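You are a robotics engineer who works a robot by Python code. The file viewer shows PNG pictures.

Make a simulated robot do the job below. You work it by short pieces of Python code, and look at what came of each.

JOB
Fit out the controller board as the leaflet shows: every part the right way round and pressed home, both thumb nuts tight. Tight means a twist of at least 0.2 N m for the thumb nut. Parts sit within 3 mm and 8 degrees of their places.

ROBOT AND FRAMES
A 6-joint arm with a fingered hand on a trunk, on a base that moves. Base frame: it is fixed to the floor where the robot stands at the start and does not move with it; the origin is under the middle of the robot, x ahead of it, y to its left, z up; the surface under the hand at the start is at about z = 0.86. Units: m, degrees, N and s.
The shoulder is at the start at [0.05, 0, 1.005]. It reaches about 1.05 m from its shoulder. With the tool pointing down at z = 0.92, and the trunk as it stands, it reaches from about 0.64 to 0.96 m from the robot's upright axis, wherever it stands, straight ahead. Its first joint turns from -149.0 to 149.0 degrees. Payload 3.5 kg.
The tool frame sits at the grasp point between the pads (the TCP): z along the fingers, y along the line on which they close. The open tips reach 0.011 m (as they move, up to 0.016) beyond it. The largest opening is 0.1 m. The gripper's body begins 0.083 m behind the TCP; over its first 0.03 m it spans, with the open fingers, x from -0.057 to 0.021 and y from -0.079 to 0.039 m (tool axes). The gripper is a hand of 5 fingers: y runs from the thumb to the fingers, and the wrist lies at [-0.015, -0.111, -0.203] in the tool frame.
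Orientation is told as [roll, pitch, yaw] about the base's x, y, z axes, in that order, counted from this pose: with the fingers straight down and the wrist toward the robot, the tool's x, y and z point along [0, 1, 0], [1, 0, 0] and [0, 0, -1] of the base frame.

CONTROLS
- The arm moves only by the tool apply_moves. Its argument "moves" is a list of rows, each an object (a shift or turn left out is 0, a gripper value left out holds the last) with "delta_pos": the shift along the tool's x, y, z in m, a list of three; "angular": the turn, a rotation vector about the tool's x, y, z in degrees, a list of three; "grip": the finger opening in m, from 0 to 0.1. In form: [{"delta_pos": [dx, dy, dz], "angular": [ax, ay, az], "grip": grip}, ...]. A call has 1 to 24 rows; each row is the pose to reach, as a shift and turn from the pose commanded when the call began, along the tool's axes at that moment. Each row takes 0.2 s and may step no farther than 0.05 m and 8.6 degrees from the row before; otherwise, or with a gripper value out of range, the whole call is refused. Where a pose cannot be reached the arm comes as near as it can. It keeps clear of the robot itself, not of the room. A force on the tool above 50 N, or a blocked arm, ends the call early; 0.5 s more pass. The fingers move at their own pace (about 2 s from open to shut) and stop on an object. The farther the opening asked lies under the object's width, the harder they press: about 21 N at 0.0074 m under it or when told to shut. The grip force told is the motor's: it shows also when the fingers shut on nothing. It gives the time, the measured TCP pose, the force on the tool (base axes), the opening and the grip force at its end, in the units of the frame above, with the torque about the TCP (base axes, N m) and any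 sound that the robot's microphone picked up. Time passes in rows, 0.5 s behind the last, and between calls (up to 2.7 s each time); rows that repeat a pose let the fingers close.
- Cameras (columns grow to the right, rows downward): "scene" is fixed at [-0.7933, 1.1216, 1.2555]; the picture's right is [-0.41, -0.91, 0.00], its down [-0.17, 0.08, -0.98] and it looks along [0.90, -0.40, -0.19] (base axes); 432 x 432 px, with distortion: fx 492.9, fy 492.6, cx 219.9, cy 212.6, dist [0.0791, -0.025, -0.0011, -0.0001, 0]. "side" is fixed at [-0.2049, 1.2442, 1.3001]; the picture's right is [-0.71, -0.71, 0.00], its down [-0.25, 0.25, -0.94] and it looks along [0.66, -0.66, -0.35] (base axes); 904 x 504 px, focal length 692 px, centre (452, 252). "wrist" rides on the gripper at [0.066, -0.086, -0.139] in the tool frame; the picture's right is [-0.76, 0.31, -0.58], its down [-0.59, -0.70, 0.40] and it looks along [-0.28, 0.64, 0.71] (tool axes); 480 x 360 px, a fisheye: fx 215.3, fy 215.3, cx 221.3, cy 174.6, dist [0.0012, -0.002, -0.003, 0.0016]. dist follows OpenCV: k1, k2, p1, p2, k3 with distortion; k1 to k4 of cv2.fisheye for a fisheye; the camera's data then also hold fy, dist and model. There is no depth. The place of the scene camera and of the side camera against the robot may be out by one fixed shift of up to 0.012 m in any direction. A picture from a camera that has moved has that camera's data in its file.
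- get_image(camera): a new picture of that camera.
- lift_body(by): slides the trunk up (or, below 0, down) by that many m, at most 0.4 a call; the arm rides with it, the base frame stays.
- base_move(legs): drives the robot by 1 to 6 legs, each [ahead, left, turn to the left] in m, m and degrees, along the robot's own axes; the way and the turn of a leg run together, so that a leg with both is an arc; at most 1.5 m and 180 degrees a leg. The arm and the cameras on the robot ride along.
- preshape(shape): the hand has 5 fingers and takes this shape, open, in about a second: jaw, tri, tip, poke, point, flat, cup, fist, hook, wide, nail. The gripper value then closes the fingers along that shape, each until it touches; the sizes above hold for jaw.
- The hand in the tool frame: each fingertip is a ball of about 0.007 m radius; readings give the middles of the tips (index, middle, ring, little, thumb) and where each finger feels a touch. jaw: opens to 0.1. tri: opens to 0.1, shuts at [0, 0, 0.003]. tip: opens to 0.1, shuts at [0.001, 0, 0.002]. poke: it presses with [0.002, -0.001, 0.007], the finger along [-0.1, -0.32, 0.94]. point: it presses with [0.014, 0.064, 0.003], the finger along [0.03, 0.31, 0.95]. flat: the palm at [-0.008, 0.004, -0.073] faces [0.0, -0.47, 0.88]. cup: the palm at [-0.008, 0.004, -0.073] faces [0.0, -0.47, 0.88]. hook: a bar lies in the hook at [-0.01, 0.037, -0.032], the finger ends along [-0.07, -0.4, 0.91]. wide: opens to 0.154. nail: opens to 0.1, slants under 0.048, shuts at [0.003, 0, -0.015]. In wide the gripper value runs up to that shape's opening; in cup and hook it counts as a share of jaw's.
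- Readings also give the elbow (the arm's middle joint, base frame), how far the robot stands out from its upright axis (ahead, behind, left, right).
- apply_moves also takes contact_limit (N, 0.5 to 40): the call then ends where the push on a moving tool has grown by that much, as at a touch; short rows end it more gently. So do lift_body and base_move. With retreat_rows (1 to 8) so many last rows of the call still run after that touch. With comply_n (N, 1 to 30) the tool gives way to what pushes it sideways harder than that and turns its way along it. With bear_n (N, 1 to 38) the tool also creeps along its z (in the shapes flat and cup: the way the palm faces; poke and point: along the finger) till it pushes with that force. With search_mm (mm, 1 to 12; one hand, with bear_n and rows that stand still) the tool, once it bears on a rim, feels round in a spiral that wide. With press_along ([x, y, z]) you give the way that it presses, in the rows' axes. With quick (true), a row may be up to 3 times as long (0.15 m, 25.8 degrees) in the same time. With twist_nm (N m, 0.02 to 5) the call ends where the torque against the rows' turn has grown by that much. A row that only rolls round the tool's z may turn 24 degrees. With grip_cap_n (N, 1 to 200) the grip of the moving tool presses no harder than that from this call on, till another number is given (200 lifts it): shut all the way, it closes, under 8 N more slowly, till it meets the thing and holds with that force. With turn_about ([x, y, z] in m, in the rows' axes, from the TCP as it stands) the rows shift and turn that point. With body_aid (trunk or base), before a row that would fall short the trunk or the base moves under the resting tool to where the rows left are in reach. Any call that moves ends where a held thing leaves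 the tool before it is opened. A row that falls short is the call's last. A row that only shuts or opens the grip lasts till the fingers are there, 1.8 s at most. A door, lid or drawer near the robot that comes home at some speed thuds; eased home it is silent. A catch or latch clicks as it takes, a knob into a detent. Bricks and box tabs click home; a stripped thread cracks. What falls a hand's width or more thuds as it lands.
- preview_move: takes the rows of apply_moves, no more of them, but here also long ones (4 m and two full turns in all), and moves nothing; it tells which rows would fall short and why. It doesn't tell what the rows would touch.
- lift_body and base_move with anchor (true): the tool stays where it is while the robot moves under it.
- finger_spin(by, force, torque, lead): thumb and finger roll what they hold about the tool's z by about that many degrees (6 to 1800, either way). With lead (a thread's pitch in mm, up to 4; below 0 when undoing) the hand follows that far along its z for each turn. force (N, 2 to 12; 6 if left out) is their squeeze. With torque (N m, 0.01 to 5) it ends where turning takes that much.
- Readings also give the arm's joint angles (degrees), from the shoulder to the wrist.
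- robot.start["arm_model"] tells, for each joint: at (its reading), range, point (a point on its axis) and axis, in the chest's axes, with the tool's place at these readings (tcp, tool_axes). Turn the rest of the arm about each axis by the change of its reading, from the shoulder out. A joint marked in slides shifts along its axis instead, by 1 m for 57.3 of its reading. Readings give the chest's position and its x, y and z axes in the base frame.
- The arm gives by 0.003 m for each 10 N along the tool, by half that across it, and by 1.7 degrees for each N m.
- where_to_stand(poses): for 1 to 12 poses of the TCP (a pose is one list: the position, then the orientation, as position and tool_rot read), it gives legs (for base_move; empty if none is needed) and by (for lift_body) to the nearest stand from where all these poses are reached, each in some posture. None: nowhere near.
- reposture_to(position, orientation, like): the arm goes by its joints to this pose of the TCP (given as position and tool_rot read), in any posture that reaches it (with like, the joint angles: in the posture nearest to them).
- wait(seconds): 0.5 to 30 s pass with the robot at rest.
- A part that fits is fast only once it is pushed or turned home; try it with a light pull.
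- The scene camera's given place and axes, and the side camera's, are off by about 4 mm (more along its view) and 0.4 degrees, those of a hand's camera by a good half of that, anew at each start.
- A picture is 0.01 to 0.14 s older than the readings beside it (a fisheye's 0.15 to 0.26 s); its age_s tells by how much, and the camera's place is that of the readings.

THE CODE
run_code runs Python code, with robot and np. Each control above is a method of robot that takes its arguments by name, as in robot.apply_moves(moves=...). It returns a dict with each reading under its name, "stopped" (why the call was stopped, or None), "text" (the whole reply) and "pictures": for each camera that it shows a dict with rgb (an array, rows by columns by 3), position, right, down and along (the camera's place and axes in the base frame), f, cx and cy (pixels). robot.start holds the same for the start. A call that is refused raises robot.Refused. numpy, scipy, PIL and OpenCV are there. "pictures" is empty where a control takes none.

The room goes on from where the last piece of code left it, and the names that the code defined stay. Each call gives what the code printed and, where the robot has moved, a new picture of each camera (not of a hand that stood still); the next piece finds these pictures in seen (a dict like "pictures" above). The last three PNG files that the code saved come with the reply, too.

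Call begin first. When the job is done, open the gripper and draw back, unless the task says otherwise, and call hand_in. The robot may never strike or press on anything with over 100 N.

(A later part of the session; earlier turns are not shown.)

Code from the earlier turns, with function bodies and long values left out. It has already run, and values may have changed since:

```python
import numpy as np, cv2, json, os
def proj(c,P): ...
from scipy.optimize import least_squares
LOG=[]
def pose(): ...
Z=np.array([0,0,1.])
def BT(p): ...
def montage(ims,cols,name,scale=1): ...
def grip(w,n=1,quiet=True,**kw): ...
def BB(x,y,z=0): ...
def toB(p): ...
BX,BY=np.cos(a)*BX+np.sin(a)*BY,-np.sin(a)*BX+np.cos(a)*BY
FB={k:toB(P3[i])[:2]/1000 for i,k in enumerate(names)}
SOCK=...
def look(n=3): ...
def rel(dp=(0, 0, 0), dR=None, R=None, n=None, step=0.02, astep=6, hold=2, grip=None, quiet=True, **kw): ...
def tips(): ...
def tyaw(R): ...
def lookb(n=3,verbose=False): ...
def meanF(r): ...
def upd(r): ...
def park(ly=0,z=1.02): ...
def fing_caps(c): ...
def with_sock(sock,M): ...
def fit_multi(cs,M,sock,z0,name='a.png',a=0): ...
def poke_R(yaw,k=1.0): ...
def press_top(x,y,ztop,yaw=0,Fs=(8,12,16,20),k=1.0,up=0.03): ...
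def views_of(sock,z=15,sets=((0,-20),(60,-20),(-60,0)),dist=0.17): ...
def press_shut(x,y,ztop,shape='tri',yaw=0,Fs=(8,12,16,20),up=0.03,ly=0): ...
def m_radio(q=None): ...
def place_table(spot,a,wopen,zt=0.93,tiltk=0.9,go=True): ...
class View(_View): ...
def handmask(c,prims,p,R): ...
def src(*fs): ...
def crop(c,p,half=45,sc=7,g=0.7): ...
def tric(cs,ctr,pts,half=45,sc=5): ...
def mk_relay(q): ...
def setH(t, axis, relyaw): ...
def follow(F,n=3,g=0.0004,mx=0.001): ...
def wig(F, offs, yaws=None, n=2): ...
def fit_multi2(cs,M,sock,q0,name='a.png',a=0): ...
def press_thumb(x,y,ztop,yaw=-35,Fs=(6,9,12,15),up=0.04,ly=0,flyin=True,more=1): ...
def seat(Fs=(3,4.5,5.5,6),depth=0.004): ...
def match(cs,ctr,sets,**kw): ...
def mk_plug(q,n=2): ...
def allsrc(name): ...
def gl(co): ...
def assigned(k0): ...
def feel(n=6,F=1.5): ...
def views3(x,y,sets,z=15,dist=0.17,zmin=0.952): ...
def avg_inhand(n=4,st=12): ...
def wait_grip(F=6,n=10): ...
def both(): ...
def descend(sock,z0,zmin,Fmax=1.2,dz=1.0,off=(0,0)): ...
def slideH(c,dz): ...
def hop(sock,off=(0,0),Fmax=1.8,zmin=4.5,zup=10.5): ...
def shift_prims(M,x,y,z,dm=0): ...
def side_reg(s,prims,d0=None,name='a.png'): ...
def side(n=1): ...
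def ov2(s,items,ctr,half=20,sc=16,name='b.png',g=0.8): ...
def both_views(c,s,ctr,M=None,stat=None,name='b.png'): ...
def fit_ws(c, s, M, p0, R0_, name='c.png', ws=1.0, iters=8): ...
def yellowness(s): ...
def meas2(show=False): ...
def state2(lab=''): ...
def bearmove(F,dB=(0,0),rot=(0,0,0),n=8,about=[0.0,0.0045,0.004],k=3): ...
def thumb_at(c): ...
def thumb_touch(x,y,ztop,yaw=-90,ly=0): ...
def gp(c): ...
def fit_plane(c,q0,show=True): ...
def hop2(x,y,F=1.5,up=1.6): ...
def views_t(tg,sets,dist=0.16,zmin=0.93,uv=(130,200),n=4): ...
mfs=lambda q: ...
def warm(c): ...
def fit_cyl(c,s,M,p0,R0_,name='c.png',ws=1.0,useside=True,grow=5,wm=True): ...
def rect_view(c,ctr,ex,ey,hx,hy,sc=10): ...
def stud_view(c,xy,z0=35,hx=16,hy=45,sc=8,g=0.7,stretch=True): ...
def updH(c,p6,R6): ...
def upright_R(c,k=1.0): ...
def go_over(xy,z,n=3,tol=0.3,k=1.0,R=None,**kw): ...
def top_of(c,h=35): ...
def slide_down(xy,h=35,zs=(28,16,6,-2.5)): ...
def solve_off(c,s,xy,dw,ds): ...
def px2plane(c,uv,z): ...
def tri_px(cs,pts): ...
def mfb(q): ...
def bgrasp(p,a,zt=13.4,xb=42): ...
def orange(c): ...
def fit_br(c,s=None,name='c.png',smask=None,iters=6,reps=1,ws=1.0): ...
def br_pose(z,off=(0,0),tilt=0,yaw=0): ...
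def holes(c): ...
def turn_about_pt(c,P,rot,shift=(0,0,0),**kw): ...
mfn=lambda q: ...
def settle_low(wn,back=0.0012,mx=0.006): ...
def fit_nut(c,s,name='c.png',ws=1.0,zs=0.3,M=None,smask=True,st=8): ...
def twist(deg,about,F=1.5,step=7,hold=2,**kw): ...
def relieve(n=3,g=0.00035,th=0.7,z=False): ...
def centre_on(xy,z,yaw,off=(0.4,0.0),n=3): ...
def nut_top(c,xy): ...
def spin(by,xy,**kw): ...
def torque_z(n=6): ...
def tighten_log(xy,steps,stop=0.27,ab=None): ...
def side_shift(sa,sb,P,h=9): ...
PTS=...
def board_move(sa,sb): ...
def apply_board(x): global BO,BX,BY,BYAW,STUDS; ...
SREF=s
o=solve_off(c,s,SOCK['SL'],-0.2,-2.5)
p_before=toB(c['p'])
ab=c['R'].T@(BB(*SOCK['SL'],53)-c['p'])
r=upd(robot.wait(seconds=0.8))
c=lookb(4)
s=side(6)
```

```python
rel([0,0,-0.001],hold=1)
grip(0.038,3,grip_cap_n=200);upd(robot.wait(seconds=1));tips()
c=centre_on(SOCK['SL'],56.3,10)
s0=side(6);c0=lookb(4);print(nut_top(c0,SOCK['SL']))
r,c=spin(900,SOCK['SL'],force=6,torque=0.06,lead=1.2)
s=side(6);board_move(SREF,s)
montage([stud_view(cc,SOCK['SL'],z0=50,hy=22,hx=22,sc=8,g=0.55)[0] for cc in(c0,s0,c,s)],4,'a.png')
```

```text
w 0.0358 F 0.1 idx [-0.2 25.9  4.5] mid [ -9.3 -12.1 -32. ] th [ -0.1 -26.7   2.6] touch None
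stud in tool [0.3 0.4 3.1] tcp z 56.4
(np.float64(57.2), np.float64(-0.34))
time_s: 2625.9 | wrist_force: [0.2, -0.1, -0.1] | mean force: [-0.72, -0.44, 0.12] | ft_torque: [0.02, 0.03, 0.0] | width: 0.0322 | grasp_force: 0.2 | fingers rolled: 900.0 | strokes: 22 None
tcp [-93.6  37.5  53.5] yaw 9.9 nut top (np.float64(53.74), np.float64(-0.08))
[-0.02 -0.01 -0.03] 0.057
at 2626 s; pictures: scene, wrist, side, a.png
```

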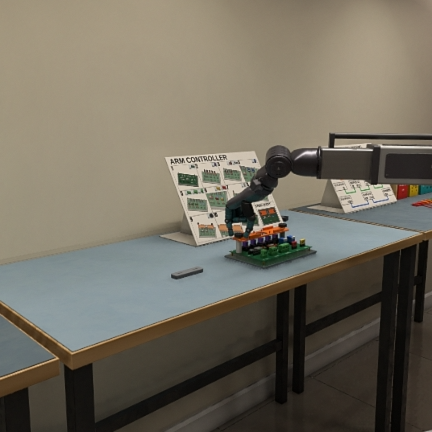

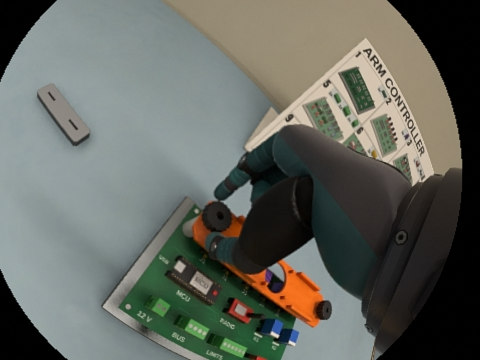

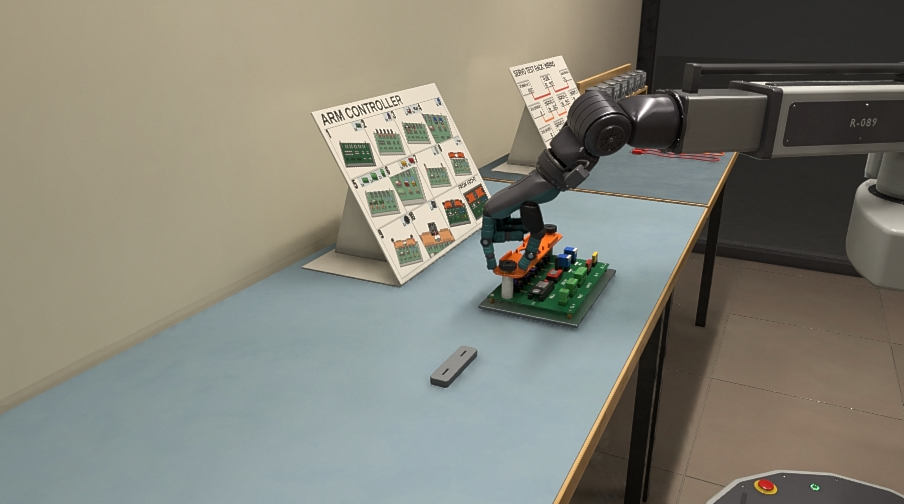

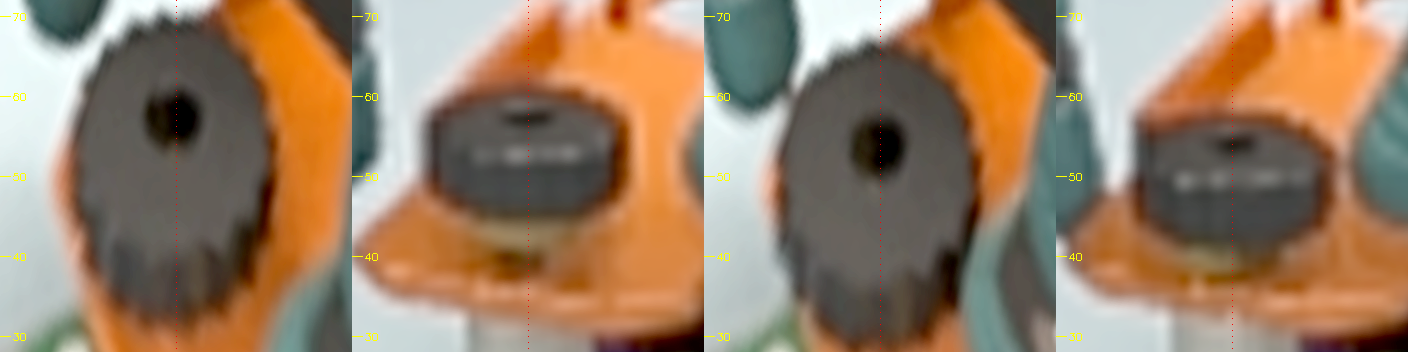

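```python
c=lookb(3);print(toB(c['p']).round(1),tyaw(c['R']));tips()
r,c=spin(300,SOCK['SL'],force=6,torque=0.06,lead=1.0);tips()
```

```text
[-93.6  37.5  53.5] 9.918640735213215
  w 0.0322 F 0.2 idx [ 7.7 22.2  3.7] mid [ -8.6 -13.2 -38. ] th [ -7.2 -20.2   2.8] touch None
time_s: 2635.4 | wrist_force: [-1.8, -0.2, 0.5] | mean force: [-0.31, -0.36, -0.17] | ft_torque: [0.0, 0.0, -0.02] | width: 0.0337 | grasp_force: 0.1 | fingers rolled: 115.0 | strokes: 3 | stopped: the twist at the wrist rose to the torque asked for the twist at the wrist rose to the torque asked for
tcp [-93.2  37.7  52.8] yaw 10.1 nut top (np.float64(53.22), np.float64(-0.51))
  w 0.0337 F 0.1 idx [-0.3 22.3  4.4] mid [ -9.4 -14.3 -35.8] th [  0.1 -21.1   3.4] touch None
at 2635 s; pictures: scene, wrist, side
```

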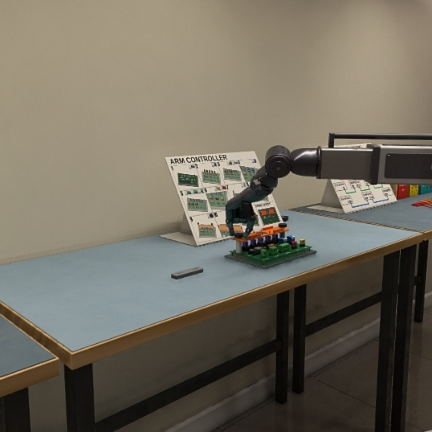

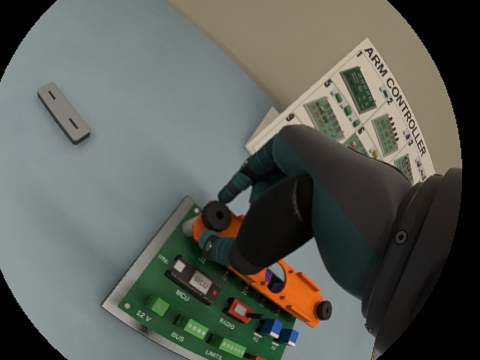

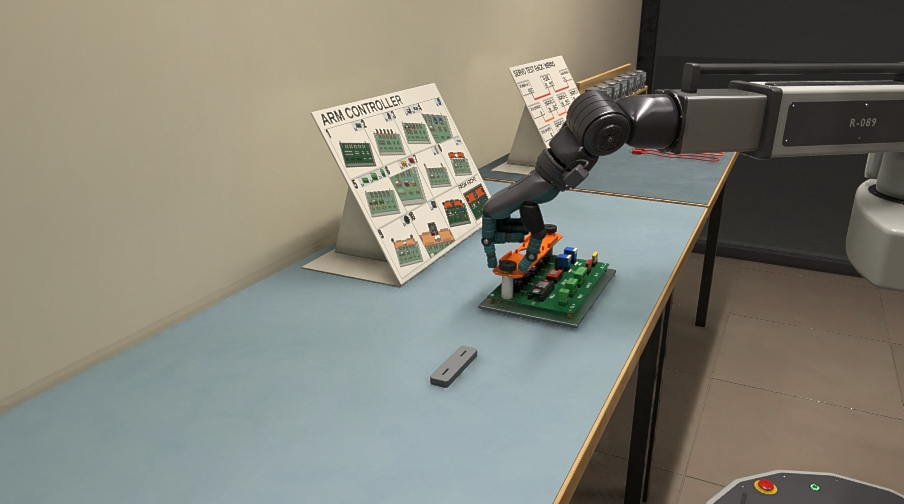

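```python
grip(0.04,3,grip_cap_n=200);tips()
SA=side(6)
c=centre_on(SOCK['SL'],53.2,15)
T0,F0=torque_z();print(T0.round(3),F0.round(2))
grip(0.026,2);grip(0.012,3);tips()
T,F=torque_z();print((T-T0).round(3),BT(F).round(2))
out=tighten_log(SOCK['SL'],[4]*6,stop=0.27)
```

```text
w 0.0418 F 0.2 idx [ 0.2 27.1  3.9] mid [ -8.9 -12.2 -32.5] th [  0.1 -27.6   2.5] touch None
stud in tool [ 0.1 -0.3  2.9] tcp z 53.1
[-0.005 -0.008  0.01 ] [-0.14 -0.1  -0.03]
  w 0.0245 F 21.4 idx [ 0.  16.5  3. ] mid [ -7.2 -14.6 -49.2] th [  0.1 -16.8   2. ] touch [[0.0, 12.6, 2.8], None, None, None, [1.3, -12.5, 2.9]]
[ 0.04  -0.002  0.063] [-1.31  2.37  0.  ]
yaw 11.3 Tz 0.098 F [-1.   3.6 -0. ]  w 0.0228 F 20.7 idx [ 0.3 15.9  3.3] mid [ -7.2 -14.6 -49.2] th [ -1.  -16.7   1.8] touch [[0.4, 12.5, 4.1], None, None, None, [-0.1, -12.2, 1.9]]
yaw 7.4 Tz 0.096 F [1.2 2.4 0.4]  w 0.0228 F 21.2 idx [ 0.8 16.8  2. ] mid [ -7.2 -14.6 -49.2] th [ -0.8 -17.4   2. ] touch [[-0.5, 13.1, 3.8], None, None, None, [1.0, -11.7, 1.5]]
yaw 3.2 Tz 0.079 F [-0.2  1.4  0.1]  w 0.0228 F 21.4 idx [ 1.2 16.   2.6] mid [ -7.2 -14.6 -49.2] th [ -0.8 -17.4   2. ] touch [[0.5, 13.2, 3.7], None, None, None, [1.2, -11.6, 2.2]]
yaw -0.8 Tz 0.113 F [-1.4  0.3 -0.1]  w 0.0225 F 21.5 idx [ 1.2 16.   2.6] mid [ -7.2 -14.6 -49.2] th [  0.8 -17.3   2.7] touch [[0.1, 12.5, 3.0], None, None, None, [0.9, -11.3, 1.9]]
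yaw -4.4 Tz 0.134 F [-0.3 -0.9 -0.3]  w 0.0225 F 21.0 idx [ 1.2 16.   2.6] mid [ -7.2 -14.6 -49.2] th [ -0.2 -16.5   1.7] touch [[-0.1, 13.7, 2.9], None, None, None, [1.0, -11.1, 1.8]]
yaw -8.6 Tz 0.129 F [-1.8  0.5 -0. ]  w 0.0223 F 20.9 idx [ 1.2 16.   2.6] mid [ -7.2 -14.6 -49.2] th [ -0.2 -16.5   1.7] touch [[0.6, 12.0, 2.6], None, None, None, [1.5, -12.2, 2.1]]
at 2662 s; pictures: scene, wrist, side
```

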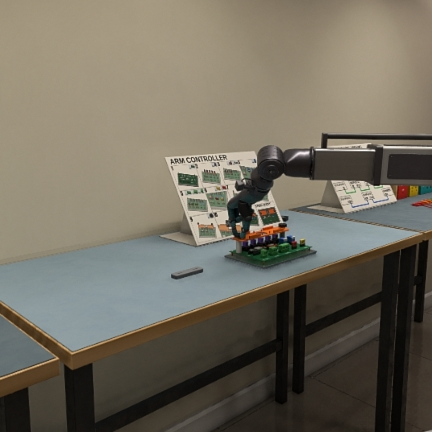

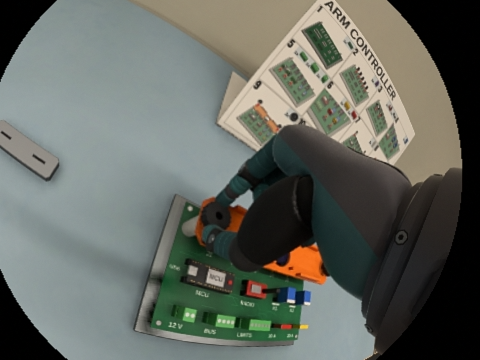

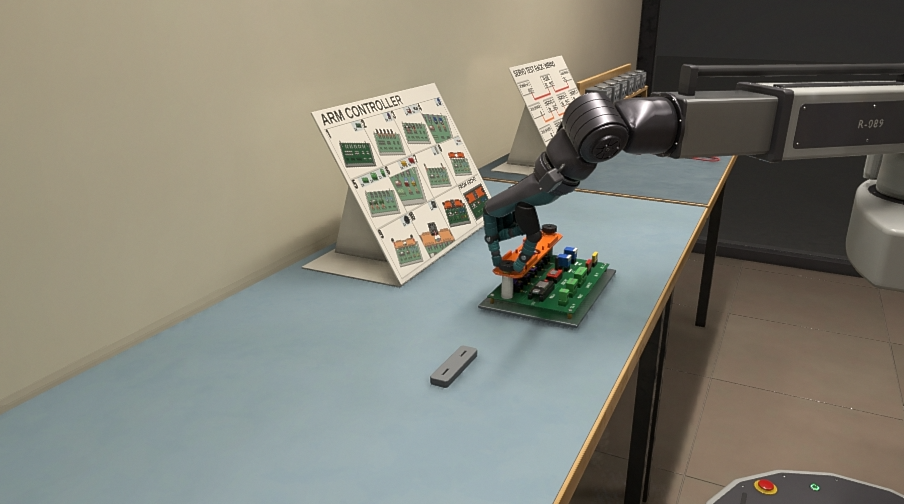

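```python
out=tighten_log(SOCK['SL'],[4]*6,stop=0.27)
print(toB(pose()[0]).round(1))
```

```text
yaw -12.6 Tz 0.157 F [ 0.  -1.5  0.1]  w 0.0224 F 20.5 idx [ 1.2 16.   2.6] mid [ -7.2 -14.6 -49.2] th [  0.9 -17.4   2.1] touch [[-0.4, 13.1, 2.8], None, None, None, [2.8, -12.0, 2.0]]
yaw -16.4 Tz 0.177 F [-0.3 -0.8 -0. ]  w 0.0224 F 20.7 idx [ 1.2 16.   2.6] mid [ -7.2 -14.6 -49.2] th [  1. -17.   2.] touch [[-0.5, 13.3, 3.1], None, None, None, [0.7, -11.6, 1.6]]
yaw -20.8 Tz 0.135 F [-0.4 -2.5 -3. ]  w 0.0224 F 20.4 idx [ 1.2 16.   2.6] mid [ -7.2 -14.6 -49.2] th [  0.6 -17.4   2. ] touch [[1.0, 13.1, 3.7], None, None, None, [1.4, -11.4, 1.8]]
yaw -24.7 Tz 0.191 F [-0.6 -1.8 -2.5]  w 0.0224 F 20.8 idx [ 1.2 16.   2.6] mid [ -7.2 -14.6 -49.2] th [  1.  -16.5   2.2] touch [[0.8, 13.0, 3.2], None, None, None, [2.8, -12.8, 1.7]]
yaw -28.5 Tz 0.157 F [-0.5 -1.4 -0.5]  w 0.0224 F 21.1 idx [ 1.2 16.   2.6] mid [ -7.2 -14.6 -49.2] th [  1.  -16.5   2.2] touch [[0.7, 13.0, 3.2], None, None, None, [1.4, -12.4, 1.8]]
yaw -32.6 Tz 0.184 F [-0.5 -1.3  0.1]  w 0.0224 F 20.9 idx [ 1.6 15.2  3.1] mid [ -7.2 -14.6 -49.2] th [  1.  -16.5   2.2] touch [[0.7, 13.2, 3.2], None, None, None, [2.0, -12.9, 1.0]]
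[-91.6  36.7  54.6]
at 2677 s; pictures: scene, wrist, side
```

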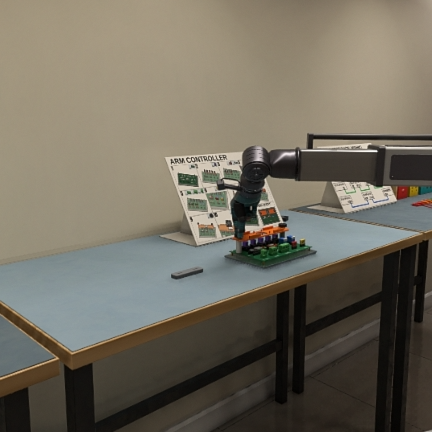

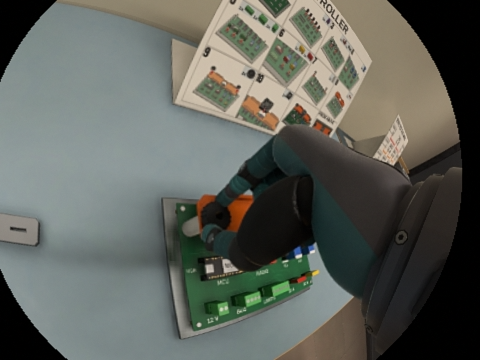

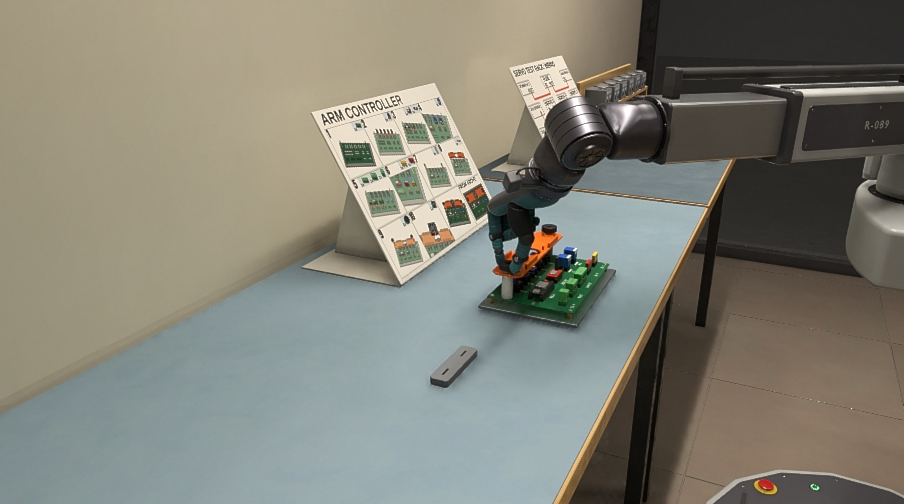

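```python
T,F=torque_z(8);print((T-T0).round(3),BT(F).round(2))
grip(0.032,3,grip_cap_n=200);tips()
c=lookb(3);print(nut_top(c,SOCK['SL']))
c=centre_on(SOCK['SL'],53.2,-10,n=1)
grip(0.038,2);tips()
x=board_move(SA,side(6))
c=centre_on(SOCK['SL'],53.0,15)
print(nut_top(c,SOCK['SL']))
```

```text
[0.008 0.002 0.172] [-0.18 -1.32 -0.12]
  w 0.0352 F 0.1 idx [-0.4 23.1  4.5] mid [ -7.8 -12.4 -33.8] th [  0.3 -24.3   2.9] touch None
(np.float64(53.77), np.float64(0.49))
stud in tool [ 0.  -0.3  3.2] tcp z 53.4
  w 0.0387 F 0.1 idx [ 0.8 26.   3.6] mid [ -8.  -12.2 -31.4] th [ -0.1 -26.9   3. ] touch None
[ 0.04 -0.01  0.02] 0.048
stud in tool [ 0.1 -0.1  3.3] tcp z 53.3
(np.float64(53.34), np.float64(-0.44))
at 2692 s; pictures: scene, wrist, side
```

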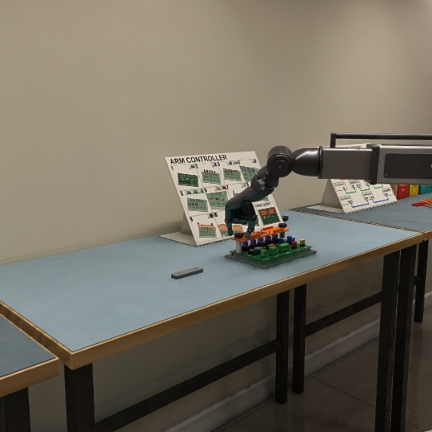

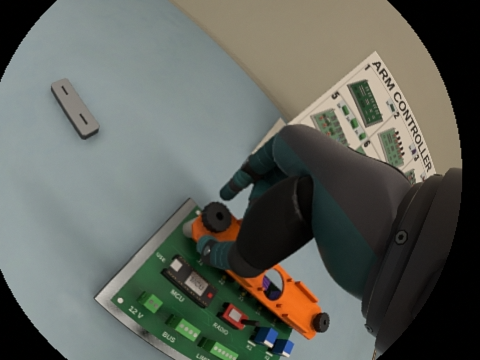

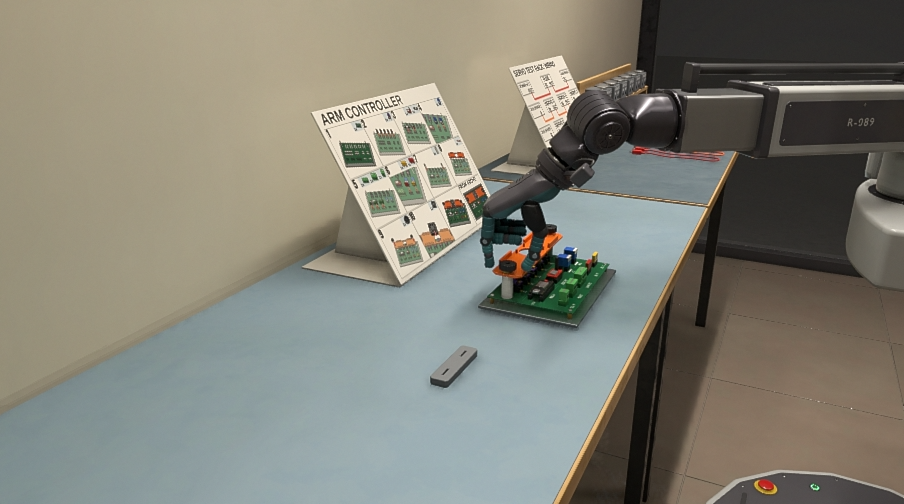

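```python
T0,F0=torque_z(8);print(T0.round(3),F0.round(2))
grip(0.026,2);grip(0.012,3);tips()
T,F=torque_z();print((T-T0).round(3),BT(F).round(2))
out=tighten_log(SOCK['SL'],[4]*8,stop=0.28)
print(toB(pose()[0]).round(1))
T,F=torque_z(10);print((T-T0).round(3),BT(F).round(2))
```

```text
[-0.002  0.014 -0.004] [ 0.02 -0.06 -0.05]
  w 0.0208 F 16.2 idx [ 4.  14.5  4.8] mid [ -7.9 -15.4 -44.9] th [ -1.4 -17.    1.8] touch [[2.8, 11.5, 3.0], None, None, None, [-0.7, -12.9, 2.5]]
[ 0.019 -0.005  0.16 ] [-1.29  3.32 -0.13]
yaw 11.3 Tz 0.117 F [-0.8  3.   0. ]  w 0.0198 F 20.5 idx [ 2.5 14.4  2.8] mid [ -8.1 -16.2 -49.5] th [  2.2 -17.6   2.9] touch [[2.4, 10.4, 2.8], None, None, None, [2.4, -12.4, 2.7]]
yaw 7.6 Tz 0.194 F [-1.1  1.   0.4]  w 0.0199 F 21.2 idx [ 2.5 14.4  2.8] mid [ -8.1 -16.2 -49.5] th [  0.9 -17.9   1.9] touch [[1.7, 11.7, 3.2], None, None, None, [1.6, -12.5, 2.4]]
yaw 3.4 Tz 0.087 F [0.7 7.5 0. ]  w 0.0192 F 21.3 idx [ 2.2 13.8  3.2] mid [ -8.1 -16.2 -49.5] th [  6.8 -14.8   2. ] touch [[0.5, 10.1, 2.8], None, None, None, [4.0, -10.2, 1.7]]
yaw -1.1 Tz -0.057 F [ 1.3  8.5 -0. ]  w 0.0139 F 17.5 idx [ 2.2 13.8  3.2] mid [ -8.1 -16.2 -49.5] th [  3.2 -14.9   2.4] touch [[1.3, 9.3, 3.3], None, None, None, [1.0, -11.1, 1.6]]
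yaw -4.8 Tz -0.06 F [2.9 8.7 0.2]  w 0.0201 F 21.1 idx [ 0.6 12.6  2.9] mid [ -8.1 -16.2 -49.5] th [  1.4 -15.4   2. ] touch [[0.4, 10.3, 2.8], None, None, None, [-1.3, -10.3, 2.0]]
yaw -8.9 Tz -0.033 F [ 2.2  7.6 -0.1]  w 0.0192 F 21.1 idx [ 0.6 12.6  2.9] mid [ -8.1 -16.2 -49.5] th [ -0.2 -15.5   2.4] touch [[0.8, 8.7, 2.6], None, None, None, [-2.5, -11.2, 2.1]]
yaw -12.7 Tz 0.01 F [ 2.3  7.8 -0.1]  w 0.0192 F 20.7 idx [ 3.  12.5  3.3] mid [ -8.1 -16.2 -49.5] th [ -0.2 -15.2   2.3] touch [[0.7, 9.8, 2.3], None, None, None, [-0.3, -9.8, 2.2]]
yaw -16.6 Tz 0.097 F [2.6 4.8 0.3]  w 0.0191 F 19.9 idx [ 3.  12.5  3.3] mid [ -8.1 -16.2 -49.5] th [ -0.2 -15.2   2.3] touch [[0.7, 9.8, 4.3], None, None, None, [-0.7, -9.6, 2.2]]
[-94.9  38.9  53.4]
[ 0.023  0.017 -0.068] [4.56 6.78 1.48]
at 2727 s; pictures: scene, wrist, side
```

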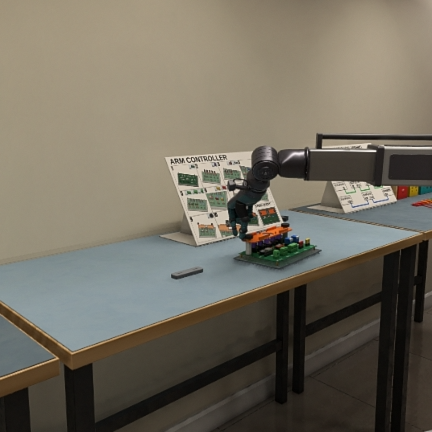

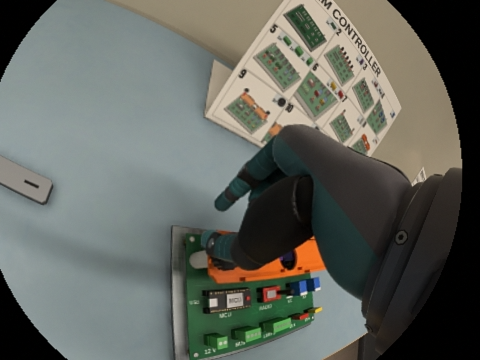

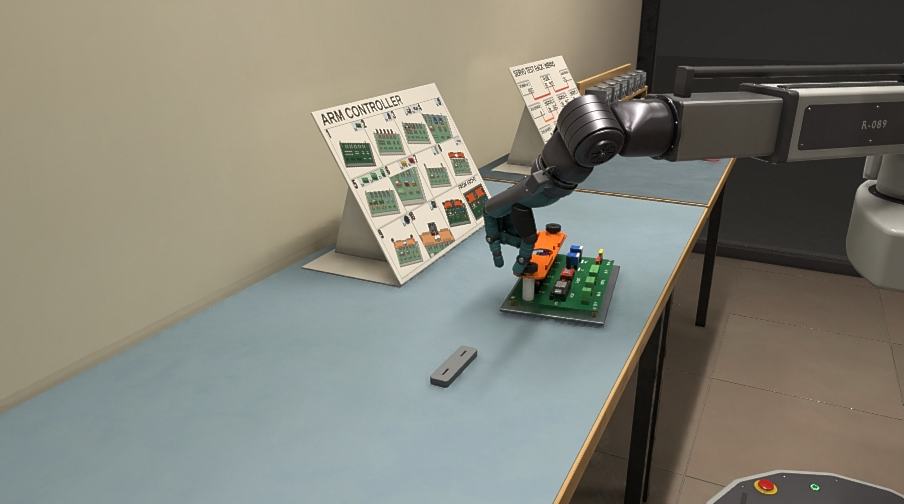

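```python
r=upd(robot.wait(seconds=0.5));tips();print(r['text'])
c=lookb(3);s=side(4)
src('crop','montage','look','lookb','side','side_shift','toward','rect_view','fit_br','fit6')
```

```text
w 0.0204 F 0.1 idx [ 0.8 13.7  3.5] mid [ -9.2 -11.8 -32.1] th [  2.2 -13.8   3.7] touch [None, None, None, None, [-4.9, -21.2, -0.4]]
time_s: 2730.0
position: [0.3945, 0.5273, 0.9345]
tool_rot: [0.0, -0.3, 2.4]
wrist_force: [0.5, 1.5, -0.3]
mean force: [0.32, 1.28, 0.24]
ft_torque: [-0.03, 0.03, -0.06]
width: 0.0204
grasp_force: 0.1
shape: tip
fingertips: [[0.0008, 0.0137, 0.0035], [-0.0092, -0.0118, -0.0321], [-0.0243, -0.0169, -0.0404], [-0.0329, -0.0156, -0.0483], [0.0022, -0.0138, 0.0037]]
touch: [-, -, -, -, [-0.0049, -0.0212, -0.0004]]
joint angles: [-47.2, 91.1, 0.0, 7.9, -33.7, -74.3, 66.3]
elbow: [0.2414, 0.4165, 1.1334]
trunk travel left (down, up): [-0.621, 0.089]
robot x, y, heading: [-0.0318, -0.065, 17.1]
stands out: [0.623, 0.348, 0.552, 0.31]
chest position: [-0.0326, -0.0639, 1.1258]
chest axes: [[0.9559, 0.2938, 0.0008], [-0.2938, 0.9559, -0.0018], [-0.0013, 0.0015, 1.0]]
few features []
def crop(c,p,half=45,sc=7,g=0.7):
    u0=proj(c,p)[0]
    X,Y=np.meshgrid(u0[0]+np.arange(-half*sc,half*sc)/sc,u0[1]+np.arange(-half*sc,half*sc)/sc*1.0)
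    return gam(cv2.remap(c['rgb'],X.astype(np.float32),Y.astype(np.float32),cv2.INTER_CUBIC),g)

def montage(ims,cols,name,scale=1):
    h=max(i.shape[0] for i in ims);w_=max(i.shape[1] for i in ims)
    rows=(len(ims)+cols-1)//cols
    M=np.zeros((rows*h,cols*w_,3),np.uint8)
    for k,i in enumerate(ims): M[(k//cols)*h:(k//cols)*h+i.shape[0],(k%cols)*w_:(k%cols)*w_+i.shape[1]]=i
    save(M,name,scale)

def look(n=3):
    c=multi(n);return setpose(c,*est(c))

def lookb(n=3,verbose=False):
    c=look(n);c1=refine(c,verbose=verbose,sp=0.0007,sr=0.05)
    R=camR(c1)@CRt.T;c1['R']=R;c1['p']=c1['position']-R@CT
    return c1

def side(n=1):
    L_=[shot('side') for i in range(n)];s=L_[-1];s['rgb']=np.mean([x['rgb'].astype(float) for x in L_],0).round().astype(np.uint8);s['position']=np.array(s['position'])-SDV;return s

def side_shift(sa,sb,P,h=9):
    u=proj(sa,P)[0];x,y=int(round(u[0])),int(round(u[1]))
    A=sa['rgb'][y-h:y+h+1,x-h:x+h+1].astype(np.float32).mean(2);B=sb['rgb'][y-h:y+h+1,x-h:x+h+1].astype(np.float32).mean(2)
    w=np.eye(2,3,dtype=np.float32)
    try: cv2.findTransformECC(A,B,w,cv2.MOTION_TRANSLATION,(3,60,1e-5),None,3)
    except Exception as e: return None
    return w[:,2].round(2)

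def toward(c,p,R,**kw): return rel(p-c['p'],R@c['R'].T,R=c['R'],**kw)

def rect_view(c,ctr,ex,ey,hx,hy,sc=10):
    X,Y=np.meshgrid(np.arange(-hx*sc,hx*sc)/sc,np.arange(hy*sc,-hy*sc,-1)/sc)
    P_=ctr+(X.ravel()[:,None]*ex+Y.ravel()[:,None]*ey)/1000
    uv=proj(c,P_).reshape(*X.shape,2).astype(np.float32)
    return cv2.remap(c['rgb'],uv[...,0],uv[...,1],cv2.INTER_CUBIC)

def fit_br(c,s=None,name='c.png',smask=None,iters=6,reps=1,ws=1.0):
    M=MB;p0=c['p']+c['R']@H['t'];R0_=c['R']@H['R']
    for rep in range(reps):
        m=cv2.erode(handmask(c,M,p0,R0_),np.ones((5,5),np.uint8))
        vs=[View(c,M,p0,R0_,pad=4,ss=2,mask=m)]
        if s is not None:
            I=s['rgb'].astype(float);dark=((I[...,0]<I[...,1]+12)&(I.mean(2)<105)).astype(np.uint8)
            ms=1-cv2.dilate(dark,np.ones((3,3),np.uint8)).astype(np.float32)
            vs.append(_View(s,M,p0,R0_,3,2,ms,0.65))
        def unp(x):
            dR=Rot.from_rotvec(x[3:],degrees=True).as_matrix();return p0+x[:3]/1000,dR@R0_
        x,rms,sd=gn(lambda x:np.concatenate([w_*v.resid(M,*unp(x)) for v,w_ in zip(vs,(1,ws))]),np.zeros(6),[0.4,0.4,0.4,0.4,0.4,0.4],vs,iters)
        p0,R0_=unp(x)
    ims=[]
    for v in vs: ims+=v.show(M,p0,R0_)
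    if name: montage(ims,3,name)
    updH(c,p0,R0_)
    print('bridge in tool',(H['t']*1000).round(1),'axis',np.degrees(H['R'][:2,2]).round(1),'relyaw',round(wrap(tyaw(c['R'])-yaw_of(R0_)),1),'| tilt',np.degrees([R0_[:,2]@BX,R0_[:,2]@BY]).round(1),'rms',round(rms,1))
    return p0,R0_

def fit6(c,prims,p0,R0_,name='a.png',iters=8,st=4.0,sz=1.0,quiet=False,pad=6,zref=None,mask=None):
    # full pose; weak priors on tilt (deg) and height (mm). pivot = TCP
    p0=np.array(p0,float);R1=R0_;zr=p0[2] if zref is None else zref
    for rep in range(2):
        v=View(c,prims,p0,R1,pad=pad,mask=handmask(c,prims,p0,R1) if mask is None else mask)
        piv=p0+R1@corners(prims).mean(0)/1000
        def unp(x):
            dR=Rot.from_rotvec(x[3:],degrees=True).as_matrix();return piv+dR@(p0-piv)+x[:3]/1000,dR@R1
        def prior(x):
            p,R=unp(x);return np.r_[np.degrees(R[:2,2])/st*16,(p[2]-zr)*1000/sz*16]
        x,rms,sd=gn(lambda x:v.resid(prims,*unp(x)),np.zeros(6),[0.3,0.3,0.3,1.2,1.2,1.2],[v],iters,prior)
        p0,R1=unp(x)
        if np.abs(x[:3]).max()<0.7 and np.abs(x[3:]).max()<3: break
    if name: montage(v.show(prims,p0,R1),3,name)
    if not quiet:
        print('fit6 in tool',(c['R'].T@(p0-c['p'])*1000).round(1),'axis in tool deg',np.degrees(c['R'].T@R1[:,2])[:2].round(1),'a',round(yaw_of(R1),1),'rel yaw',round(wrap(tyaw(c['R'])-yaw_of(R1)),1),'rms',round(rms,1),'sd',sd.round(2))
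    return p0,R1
at 2730 s; pictures: scene, wrist, side
```

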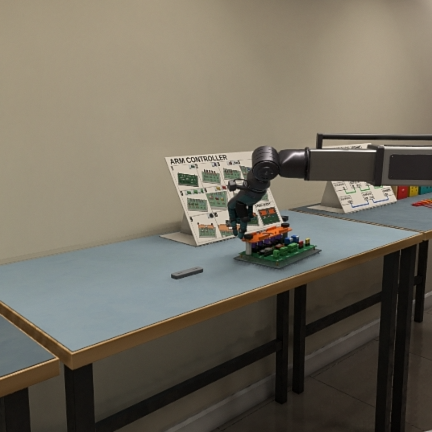

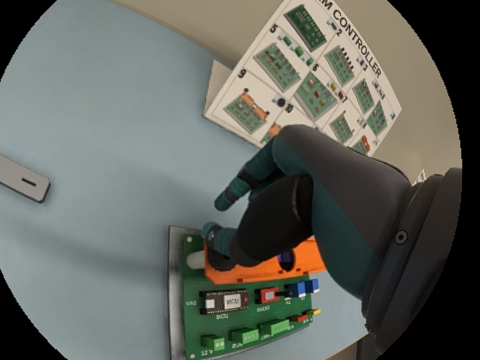

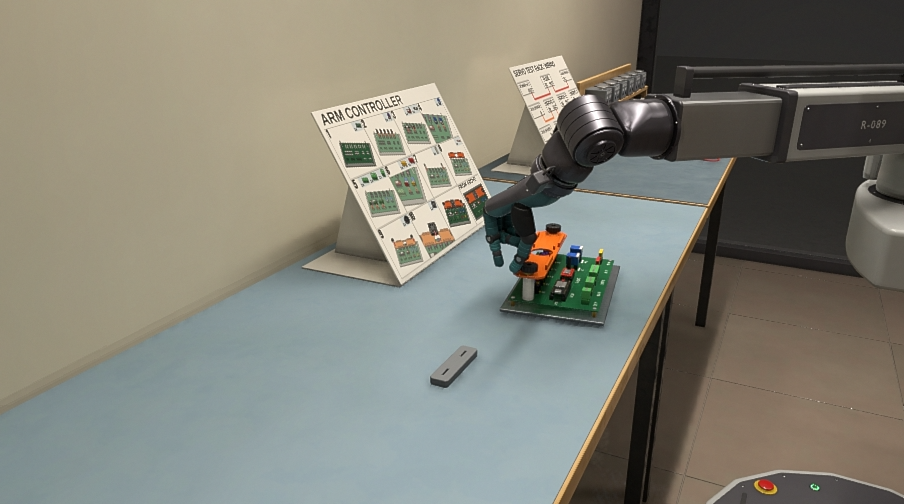

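```python
c=look(3)
P=c['p']+c['R']@np.array([0,-0.015,0.005])
montage([crop(c,P,50,5,0.6),crop(s,P,50,5,0.6)],2,'a.png')
for k in range(-22,0):
    r=LOG[k];print(r['time_s'],r['width'],r['grasp_force'],np.round(r['wrist_force'],1),r['ft_torque'],(np.array(r['fingertips'])[[0,4]]*1000).round(1).tolist(),[None if x is None else (np.array(x)*1000).round(1).tolist() for x in (r.get('touch') or [None]*5)][::4],r['stopped'])
```

```text
2716.3 0.0193 20.8 [-0.5  8.1 -0.5] [-0.01, 0.02, -0.03] [[0.6, 12.6, 2.9], [-0.2, -15.5, 2.4]] [[-0.3, 9.2, 3.5], [-2.1, -11.2, 1.7]] None
2716.8 0.0193 21.1 [-1.   7.9  0.1] [0.03, 0.03, -0.05] [[0.6, 12.6, 2.9], [-0.2, -15.5, 2.4]] [[0.7, 8.8, 3.3], [-1.3, -10.7, 1.9]] None
2717.3 0.0192 21.1 [-1.7  7.5 -0.8] [0.03, 0.01, -0.03] [[0.6, 12.6, 2.9], [-0.2, -15.5, 2.4]] [[0.8, 8.7, 2.6], [-2.5, -11.2, 2.1]] None
2718.2 0.019 20.5 [-0.4  9.1 -0.1] [0.02, 0.03, -0.01] [[2.1, 12.7, 2.8], [-0.5, -15.5, 2.4]] [[-0.1, 9.5, 3.2], [-2.2, -11.0, 2.6]] None
2718.7 0.019 20.2 [0.  8.5 0.1] [0.05, 0.05, 0.0] [[3.0, 12.5, 3.3], [-0.2, -15.2, 2.3]] [[1.5, 9.7, 3.0], [-2.1, -10.1, 1.6]] None
2719.2 0.0193 20.6 [ 0.2  6.9 -0.7] [0.04, -0.01, 0.0] [[3.0, 12.5, 3.3], [-0.2, -15.2, 2.3]] [[1.1, 10.1, 3.4], [-1.2, -10.4, 1.9]] None
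2719.7 0.0192 20.7 [-0.3  7.9 -0.1] [0.01, 0.01, 0.02] [[3.0, 12.5, 3.3], [-0.2, -15.2, 2.3]] [[0.7, 9.8, 2.3], [-0.3, -9.8, 2.2]] None
2720.6 0.0192 20.4 [ 0.4  5.2 -0.5] [0.01, 0.02, 0.06] [[3.0, 12.5, 3.3], [-0.2, -15.2, 2.3]] [[0.8, 10.1, 2.8], [-0.6, -9.3, 2.3]] None
2721.1 0.0192 20.6 [ 0.9  5.7 -1. ] [0.0, -0.02, 0.06] [[3.0, 12.5, 3.3], [-0.2, -15.2, 2.3]] [[0.4, 9.5, 3.0], [-0.8, -10.3, 1.5]] None
2721.6 0.0189 20.3 [ 1.4  5.8 -0.1] [0.02, -0.01, 0.09] [[3.0, 12.5, 3.3], [-0.2, -15.2, 2.3]] [[0.8, 10.1, 2.6], [-1.1, -9.4, 1.5]] None
2722.1 0.0191 19.9 [0.6 5.4 0.3] [0.02, 0.01, 0.13] [[3.0, 12.5, 3.3], [-0.2, -15.2, 2.3]] [[0.7, 9.8, 4.3], [-0.7, -9.6, 2.2]] None
2722.7 0.0198 21.0 [0.5 5.8 0.2] [0.02, 0.03, 0.13] [[2.4, 13.4, 2.7], [1.1, -15.1, 2.2]] [[-0.3, 9.7, 3.3], [-0.5, -10.5, 2.1]] None
2723.2 0.0195 20.8 [ 0.5  6.1 -0.2] [0.02, -0.02, 0.12] [[3.2, 13.7, 2.7], [1.1, -15.1, 2.2]] [[0.4, 10.1, 3.0], [-1.0, -10.1, 1.6]] None
2723.7 0.0195 20.5 [ 0.2  6.  -0.8] [0.02, 0.03, 0.15] [[3.2, 13.7, 2.7], [1.1, -15.1, 2.2]] [[0.3, 9.8, 2.9], [-0.2, -9.8, 2.2]] None
2724.2 0.0097 20.6 [4.9 2.8 1.1] [-0.02, 0.03, 0.02] [[3.3, 6.0, 1.0], [9.6, -1.8, -1.5]] [[0.2, 2.1, 1.4], [3.4, -3.2, -0.3]] None
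2724.7 0.0067 0.1 [4.8 6.5 3.2] [0.02, 0.04, -0.03] [[1.1, 11.3, 1.3], [7.8, 0.4, -2.2]] [None, [1.6, -3.6, 0.7]] None
2725.3 0.0184 0.1 [ 8.6 11.4  4.6] [0.05, 0.0, -0.08] [[0.8, 13.7, 3.5], [6.1, -5.1, 0.7]] [None, [-0.2, -8.0, 3.2]] None
2725.8 0.0202 0.0 [ 6.3 10.9  4.2] [0.0, 0.06, -0.19] [[0.8, 13.7, 3.5], [3.0, -14.8, 3.4]] [None, [-3.7, -16.3, 2.9]] None
2726.4 0.0234 0.0 [ 1.7 10.5  1.9] [0.01, 0.05, -0.32] [[0.8, 13.7, 3.5], [-2.9, -26.0, 4.3]] [None, [-7.5, -32.2, 4.4]] None
2726.9 0.0221 0.1 [-3.2  9.5  1.1] [0.06, 0.06, -0.3] [[0.8, 13.7, 3.5], [-1.3, -24.0, 6.3]] [None, [-8.9, -28.8, 4.6]] None
2727.5 0.0211 0.0 [-3.9  7.9 -1.1] [0.03, 0.03, -0.22] [[0.8, 13.7, 3.5], [-2.4, -17.2, 4.0]] [None, [-8.3, -21.7, 5.3]] None
2730.0 0.0204 0.1 [ 0.5  1.5 -0.3] [-0.03, 0.03, -0.06] [[0.8, 13.7, 3.5], [2.2, -13.8, 3.7]] [None, [-4.9, -21.2, -0.4]] None
at 2733 s; pictures: a.png
```

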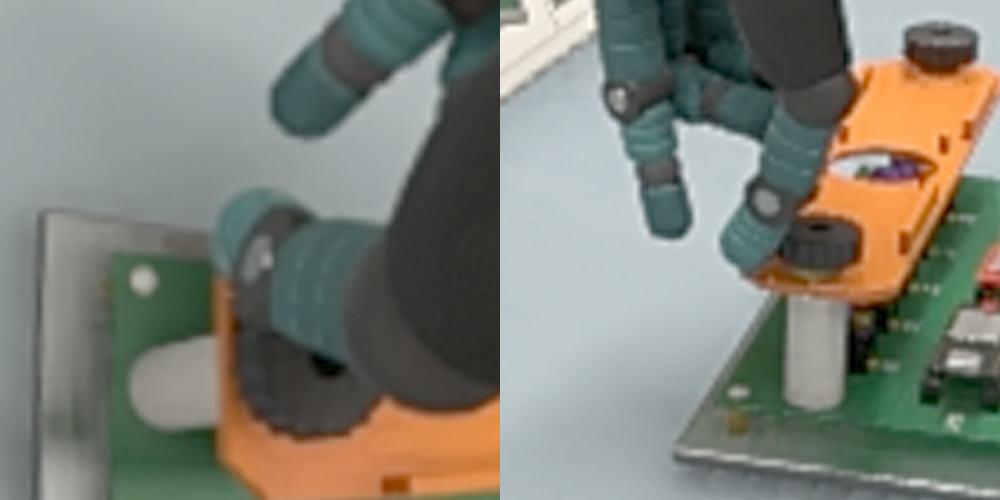

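```python
p,R=pose()
r=rel(R[:,1]*0.005+Z*0.002,step=0.002,grip=0.02,contact_limit=4);tips();print(r['stopped'],meanF(r))
if not r['stopped']:
    r=rel(R[:,1]*0.003+Z*0.03,step=0.005,contact_limit=4);tips();print(r['stopped'],meanF(r))
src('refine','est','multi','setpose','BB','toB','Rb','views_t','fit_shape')
```

```text
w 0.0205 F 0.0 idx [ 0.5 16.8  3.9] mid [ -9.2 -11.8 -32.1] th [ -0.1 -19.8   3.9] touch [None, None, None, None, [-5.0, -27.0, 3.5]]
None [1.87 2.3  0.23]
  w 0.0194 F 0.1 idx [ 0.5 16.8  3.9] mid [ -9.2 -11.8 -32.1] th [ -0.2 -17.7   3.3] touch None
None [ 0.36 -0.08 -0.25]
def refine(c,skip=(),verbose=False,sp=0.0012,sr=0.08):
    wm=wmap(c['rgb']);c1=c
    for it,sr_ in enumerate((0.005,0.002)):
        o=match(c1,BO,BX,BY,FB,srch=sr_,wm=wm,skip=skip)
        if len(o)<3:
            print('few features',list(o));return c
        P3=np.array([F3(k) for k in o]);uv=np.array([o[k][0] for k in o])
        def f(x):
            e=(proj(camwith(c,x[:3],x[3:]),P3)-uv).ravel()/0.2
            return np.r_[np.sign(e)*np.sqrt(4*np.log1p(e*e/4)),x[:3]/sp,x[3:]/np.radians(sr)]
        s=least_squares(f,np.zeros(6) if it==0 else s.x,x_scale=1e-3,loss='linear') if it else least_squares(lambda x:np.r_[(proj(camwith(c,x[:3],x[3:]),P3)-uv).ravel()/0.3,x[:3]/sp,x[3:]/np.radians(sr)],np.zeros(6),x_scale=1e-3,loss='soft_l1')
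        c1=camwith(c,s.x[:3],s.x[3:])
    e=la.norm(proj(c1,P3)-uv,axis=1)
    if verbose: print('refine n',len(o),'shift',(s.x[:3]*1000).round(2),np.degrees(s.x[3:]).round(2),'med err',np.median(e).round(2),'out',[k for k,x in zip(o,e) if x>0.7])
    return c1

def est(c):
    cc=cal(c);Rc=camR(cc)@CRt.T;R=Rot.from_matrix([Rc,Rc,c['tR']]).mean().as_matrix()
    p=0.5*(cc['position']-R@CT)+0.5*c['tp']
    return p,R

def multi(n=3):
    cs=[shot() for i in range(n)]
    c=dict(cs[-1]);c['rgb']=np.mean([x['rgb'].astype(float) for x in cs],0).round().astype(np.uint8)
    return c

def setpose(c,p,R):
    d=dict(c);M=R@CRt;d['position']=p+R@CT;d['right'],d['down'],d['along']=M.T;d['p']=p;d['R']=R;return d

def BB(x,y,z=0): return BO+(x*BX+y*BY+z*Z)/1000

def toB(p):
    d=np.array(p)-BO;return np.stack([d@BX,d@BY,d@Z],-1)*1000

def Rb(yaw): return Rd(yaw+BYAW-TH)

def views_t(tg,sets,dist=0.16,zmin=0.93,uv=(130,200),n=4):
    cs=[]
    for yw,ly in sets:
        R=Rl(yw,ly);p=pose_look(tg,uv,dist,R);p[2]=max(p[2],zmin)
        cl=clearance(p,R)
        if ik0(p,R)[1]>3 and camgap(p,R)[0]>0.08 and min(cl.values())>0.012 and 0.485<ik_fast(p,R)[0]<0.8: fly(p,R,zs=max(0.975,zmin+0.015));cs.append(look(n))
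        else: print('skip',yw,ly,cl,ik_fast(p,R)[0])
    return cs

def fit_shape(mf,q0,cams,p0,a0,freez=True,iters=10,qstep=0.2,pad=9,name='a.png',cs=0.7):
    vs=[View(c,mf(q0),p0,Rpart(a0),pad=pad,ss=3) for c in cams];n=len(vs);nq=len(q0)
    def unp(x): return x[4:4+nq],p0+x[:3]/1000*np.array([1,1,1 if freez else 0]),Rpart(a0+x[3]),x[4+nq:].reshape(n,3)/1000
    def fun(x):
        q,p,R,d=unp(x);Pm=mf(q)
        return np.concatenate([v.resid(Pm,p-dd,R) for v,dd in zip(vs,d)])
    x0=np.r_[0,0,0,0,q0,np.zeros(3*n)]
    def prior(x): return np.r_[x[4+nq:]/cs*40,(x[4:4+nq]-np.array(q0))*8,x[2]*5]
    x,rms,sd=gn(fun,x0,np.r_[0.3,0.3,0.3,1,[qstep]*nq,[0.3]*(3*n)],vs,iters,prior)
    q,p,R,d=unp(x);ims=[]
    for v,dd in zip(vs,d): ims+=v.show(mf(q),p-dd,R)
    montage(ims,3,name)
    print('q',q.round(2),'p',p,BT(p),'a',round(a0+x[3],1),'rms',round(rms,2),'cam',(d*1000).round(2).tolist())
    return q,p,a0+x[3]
at 2738 s; pictures: scene, wrist, side
```

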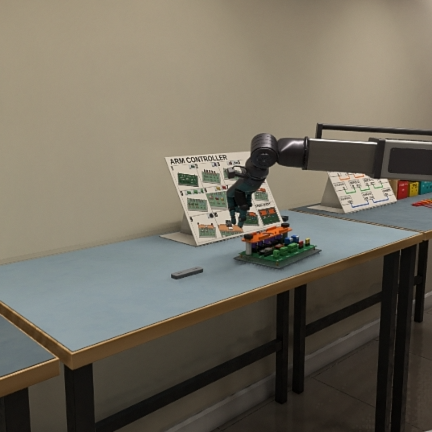

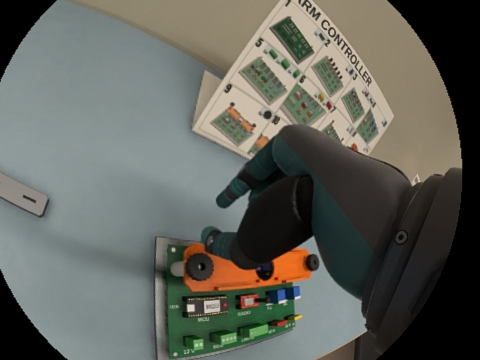

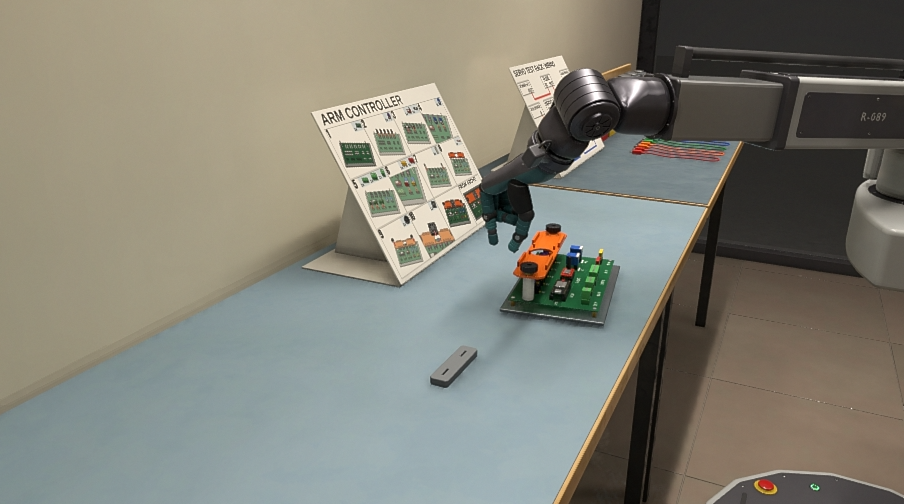

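```python
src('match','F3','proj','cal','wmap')
print(list(FB.keys()) if isinstance(FB,dict) else FB[:3]);print(PTS)
s=side(6);c=look(4)
def unproj_side(s,uv,z):
    f=lambda x: proj(s,BB(x[0],x[1],z))[0]-np.array(uv)
    return least_squares(f,[0,0]).x
print(proj(SA,BB(*SOCK['SL'],53)),proj(SA,BB(*SOCK['SR'],53)))
montage([crop(s,BB(-20,0,20),80,6,0.7),crop(SA,BB(-20,0,20),80,6,0.7)],2,'a.png')
print(proj(s,BB(-20,0,20)))
```

```text
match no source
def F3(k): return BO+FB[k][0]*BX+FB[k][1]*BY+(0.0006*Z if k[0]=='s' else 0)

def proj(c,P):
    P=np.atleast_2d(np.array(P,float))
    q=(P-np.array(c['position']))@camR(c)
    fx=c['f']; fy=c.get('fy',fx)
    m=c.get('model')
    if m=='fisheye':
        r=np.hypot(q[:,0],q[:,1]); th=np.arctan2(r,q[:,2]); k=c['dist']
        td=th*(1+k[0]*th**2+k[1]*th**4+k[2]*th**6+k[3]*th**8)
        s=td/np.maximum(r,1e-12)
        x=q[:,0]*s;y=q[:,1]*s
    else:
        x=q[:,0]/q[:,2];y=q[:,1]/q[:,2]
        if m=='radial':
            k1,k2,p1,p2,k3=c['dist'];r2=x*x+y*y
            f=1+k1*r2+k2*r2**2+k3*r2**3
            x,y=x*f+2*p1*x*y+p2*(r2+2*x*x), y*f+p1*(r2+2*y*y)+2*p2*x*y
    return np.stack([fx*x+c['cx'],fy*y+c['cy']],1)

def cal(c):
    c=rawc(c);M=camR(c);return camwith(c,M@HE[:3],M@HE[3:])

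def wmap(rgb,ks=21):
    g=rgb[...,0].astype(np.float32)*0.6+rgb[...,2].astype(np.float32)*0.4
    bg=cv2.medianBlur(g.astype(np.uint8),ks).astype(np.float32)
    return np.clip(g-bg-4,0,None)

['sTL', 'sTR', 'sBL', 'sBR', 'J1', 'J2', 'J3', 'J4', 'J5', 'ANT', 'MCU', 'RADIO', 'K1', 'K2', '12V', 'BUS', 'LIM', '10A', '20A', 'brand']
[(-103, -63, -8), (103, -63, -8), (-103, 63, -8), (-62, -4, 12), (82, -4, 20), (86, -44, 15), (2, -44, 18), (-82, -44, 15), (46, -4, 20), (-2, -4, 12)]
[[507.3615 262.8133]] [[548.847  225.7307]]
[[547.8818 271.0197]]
at 2738 s; pictures: a.png
```

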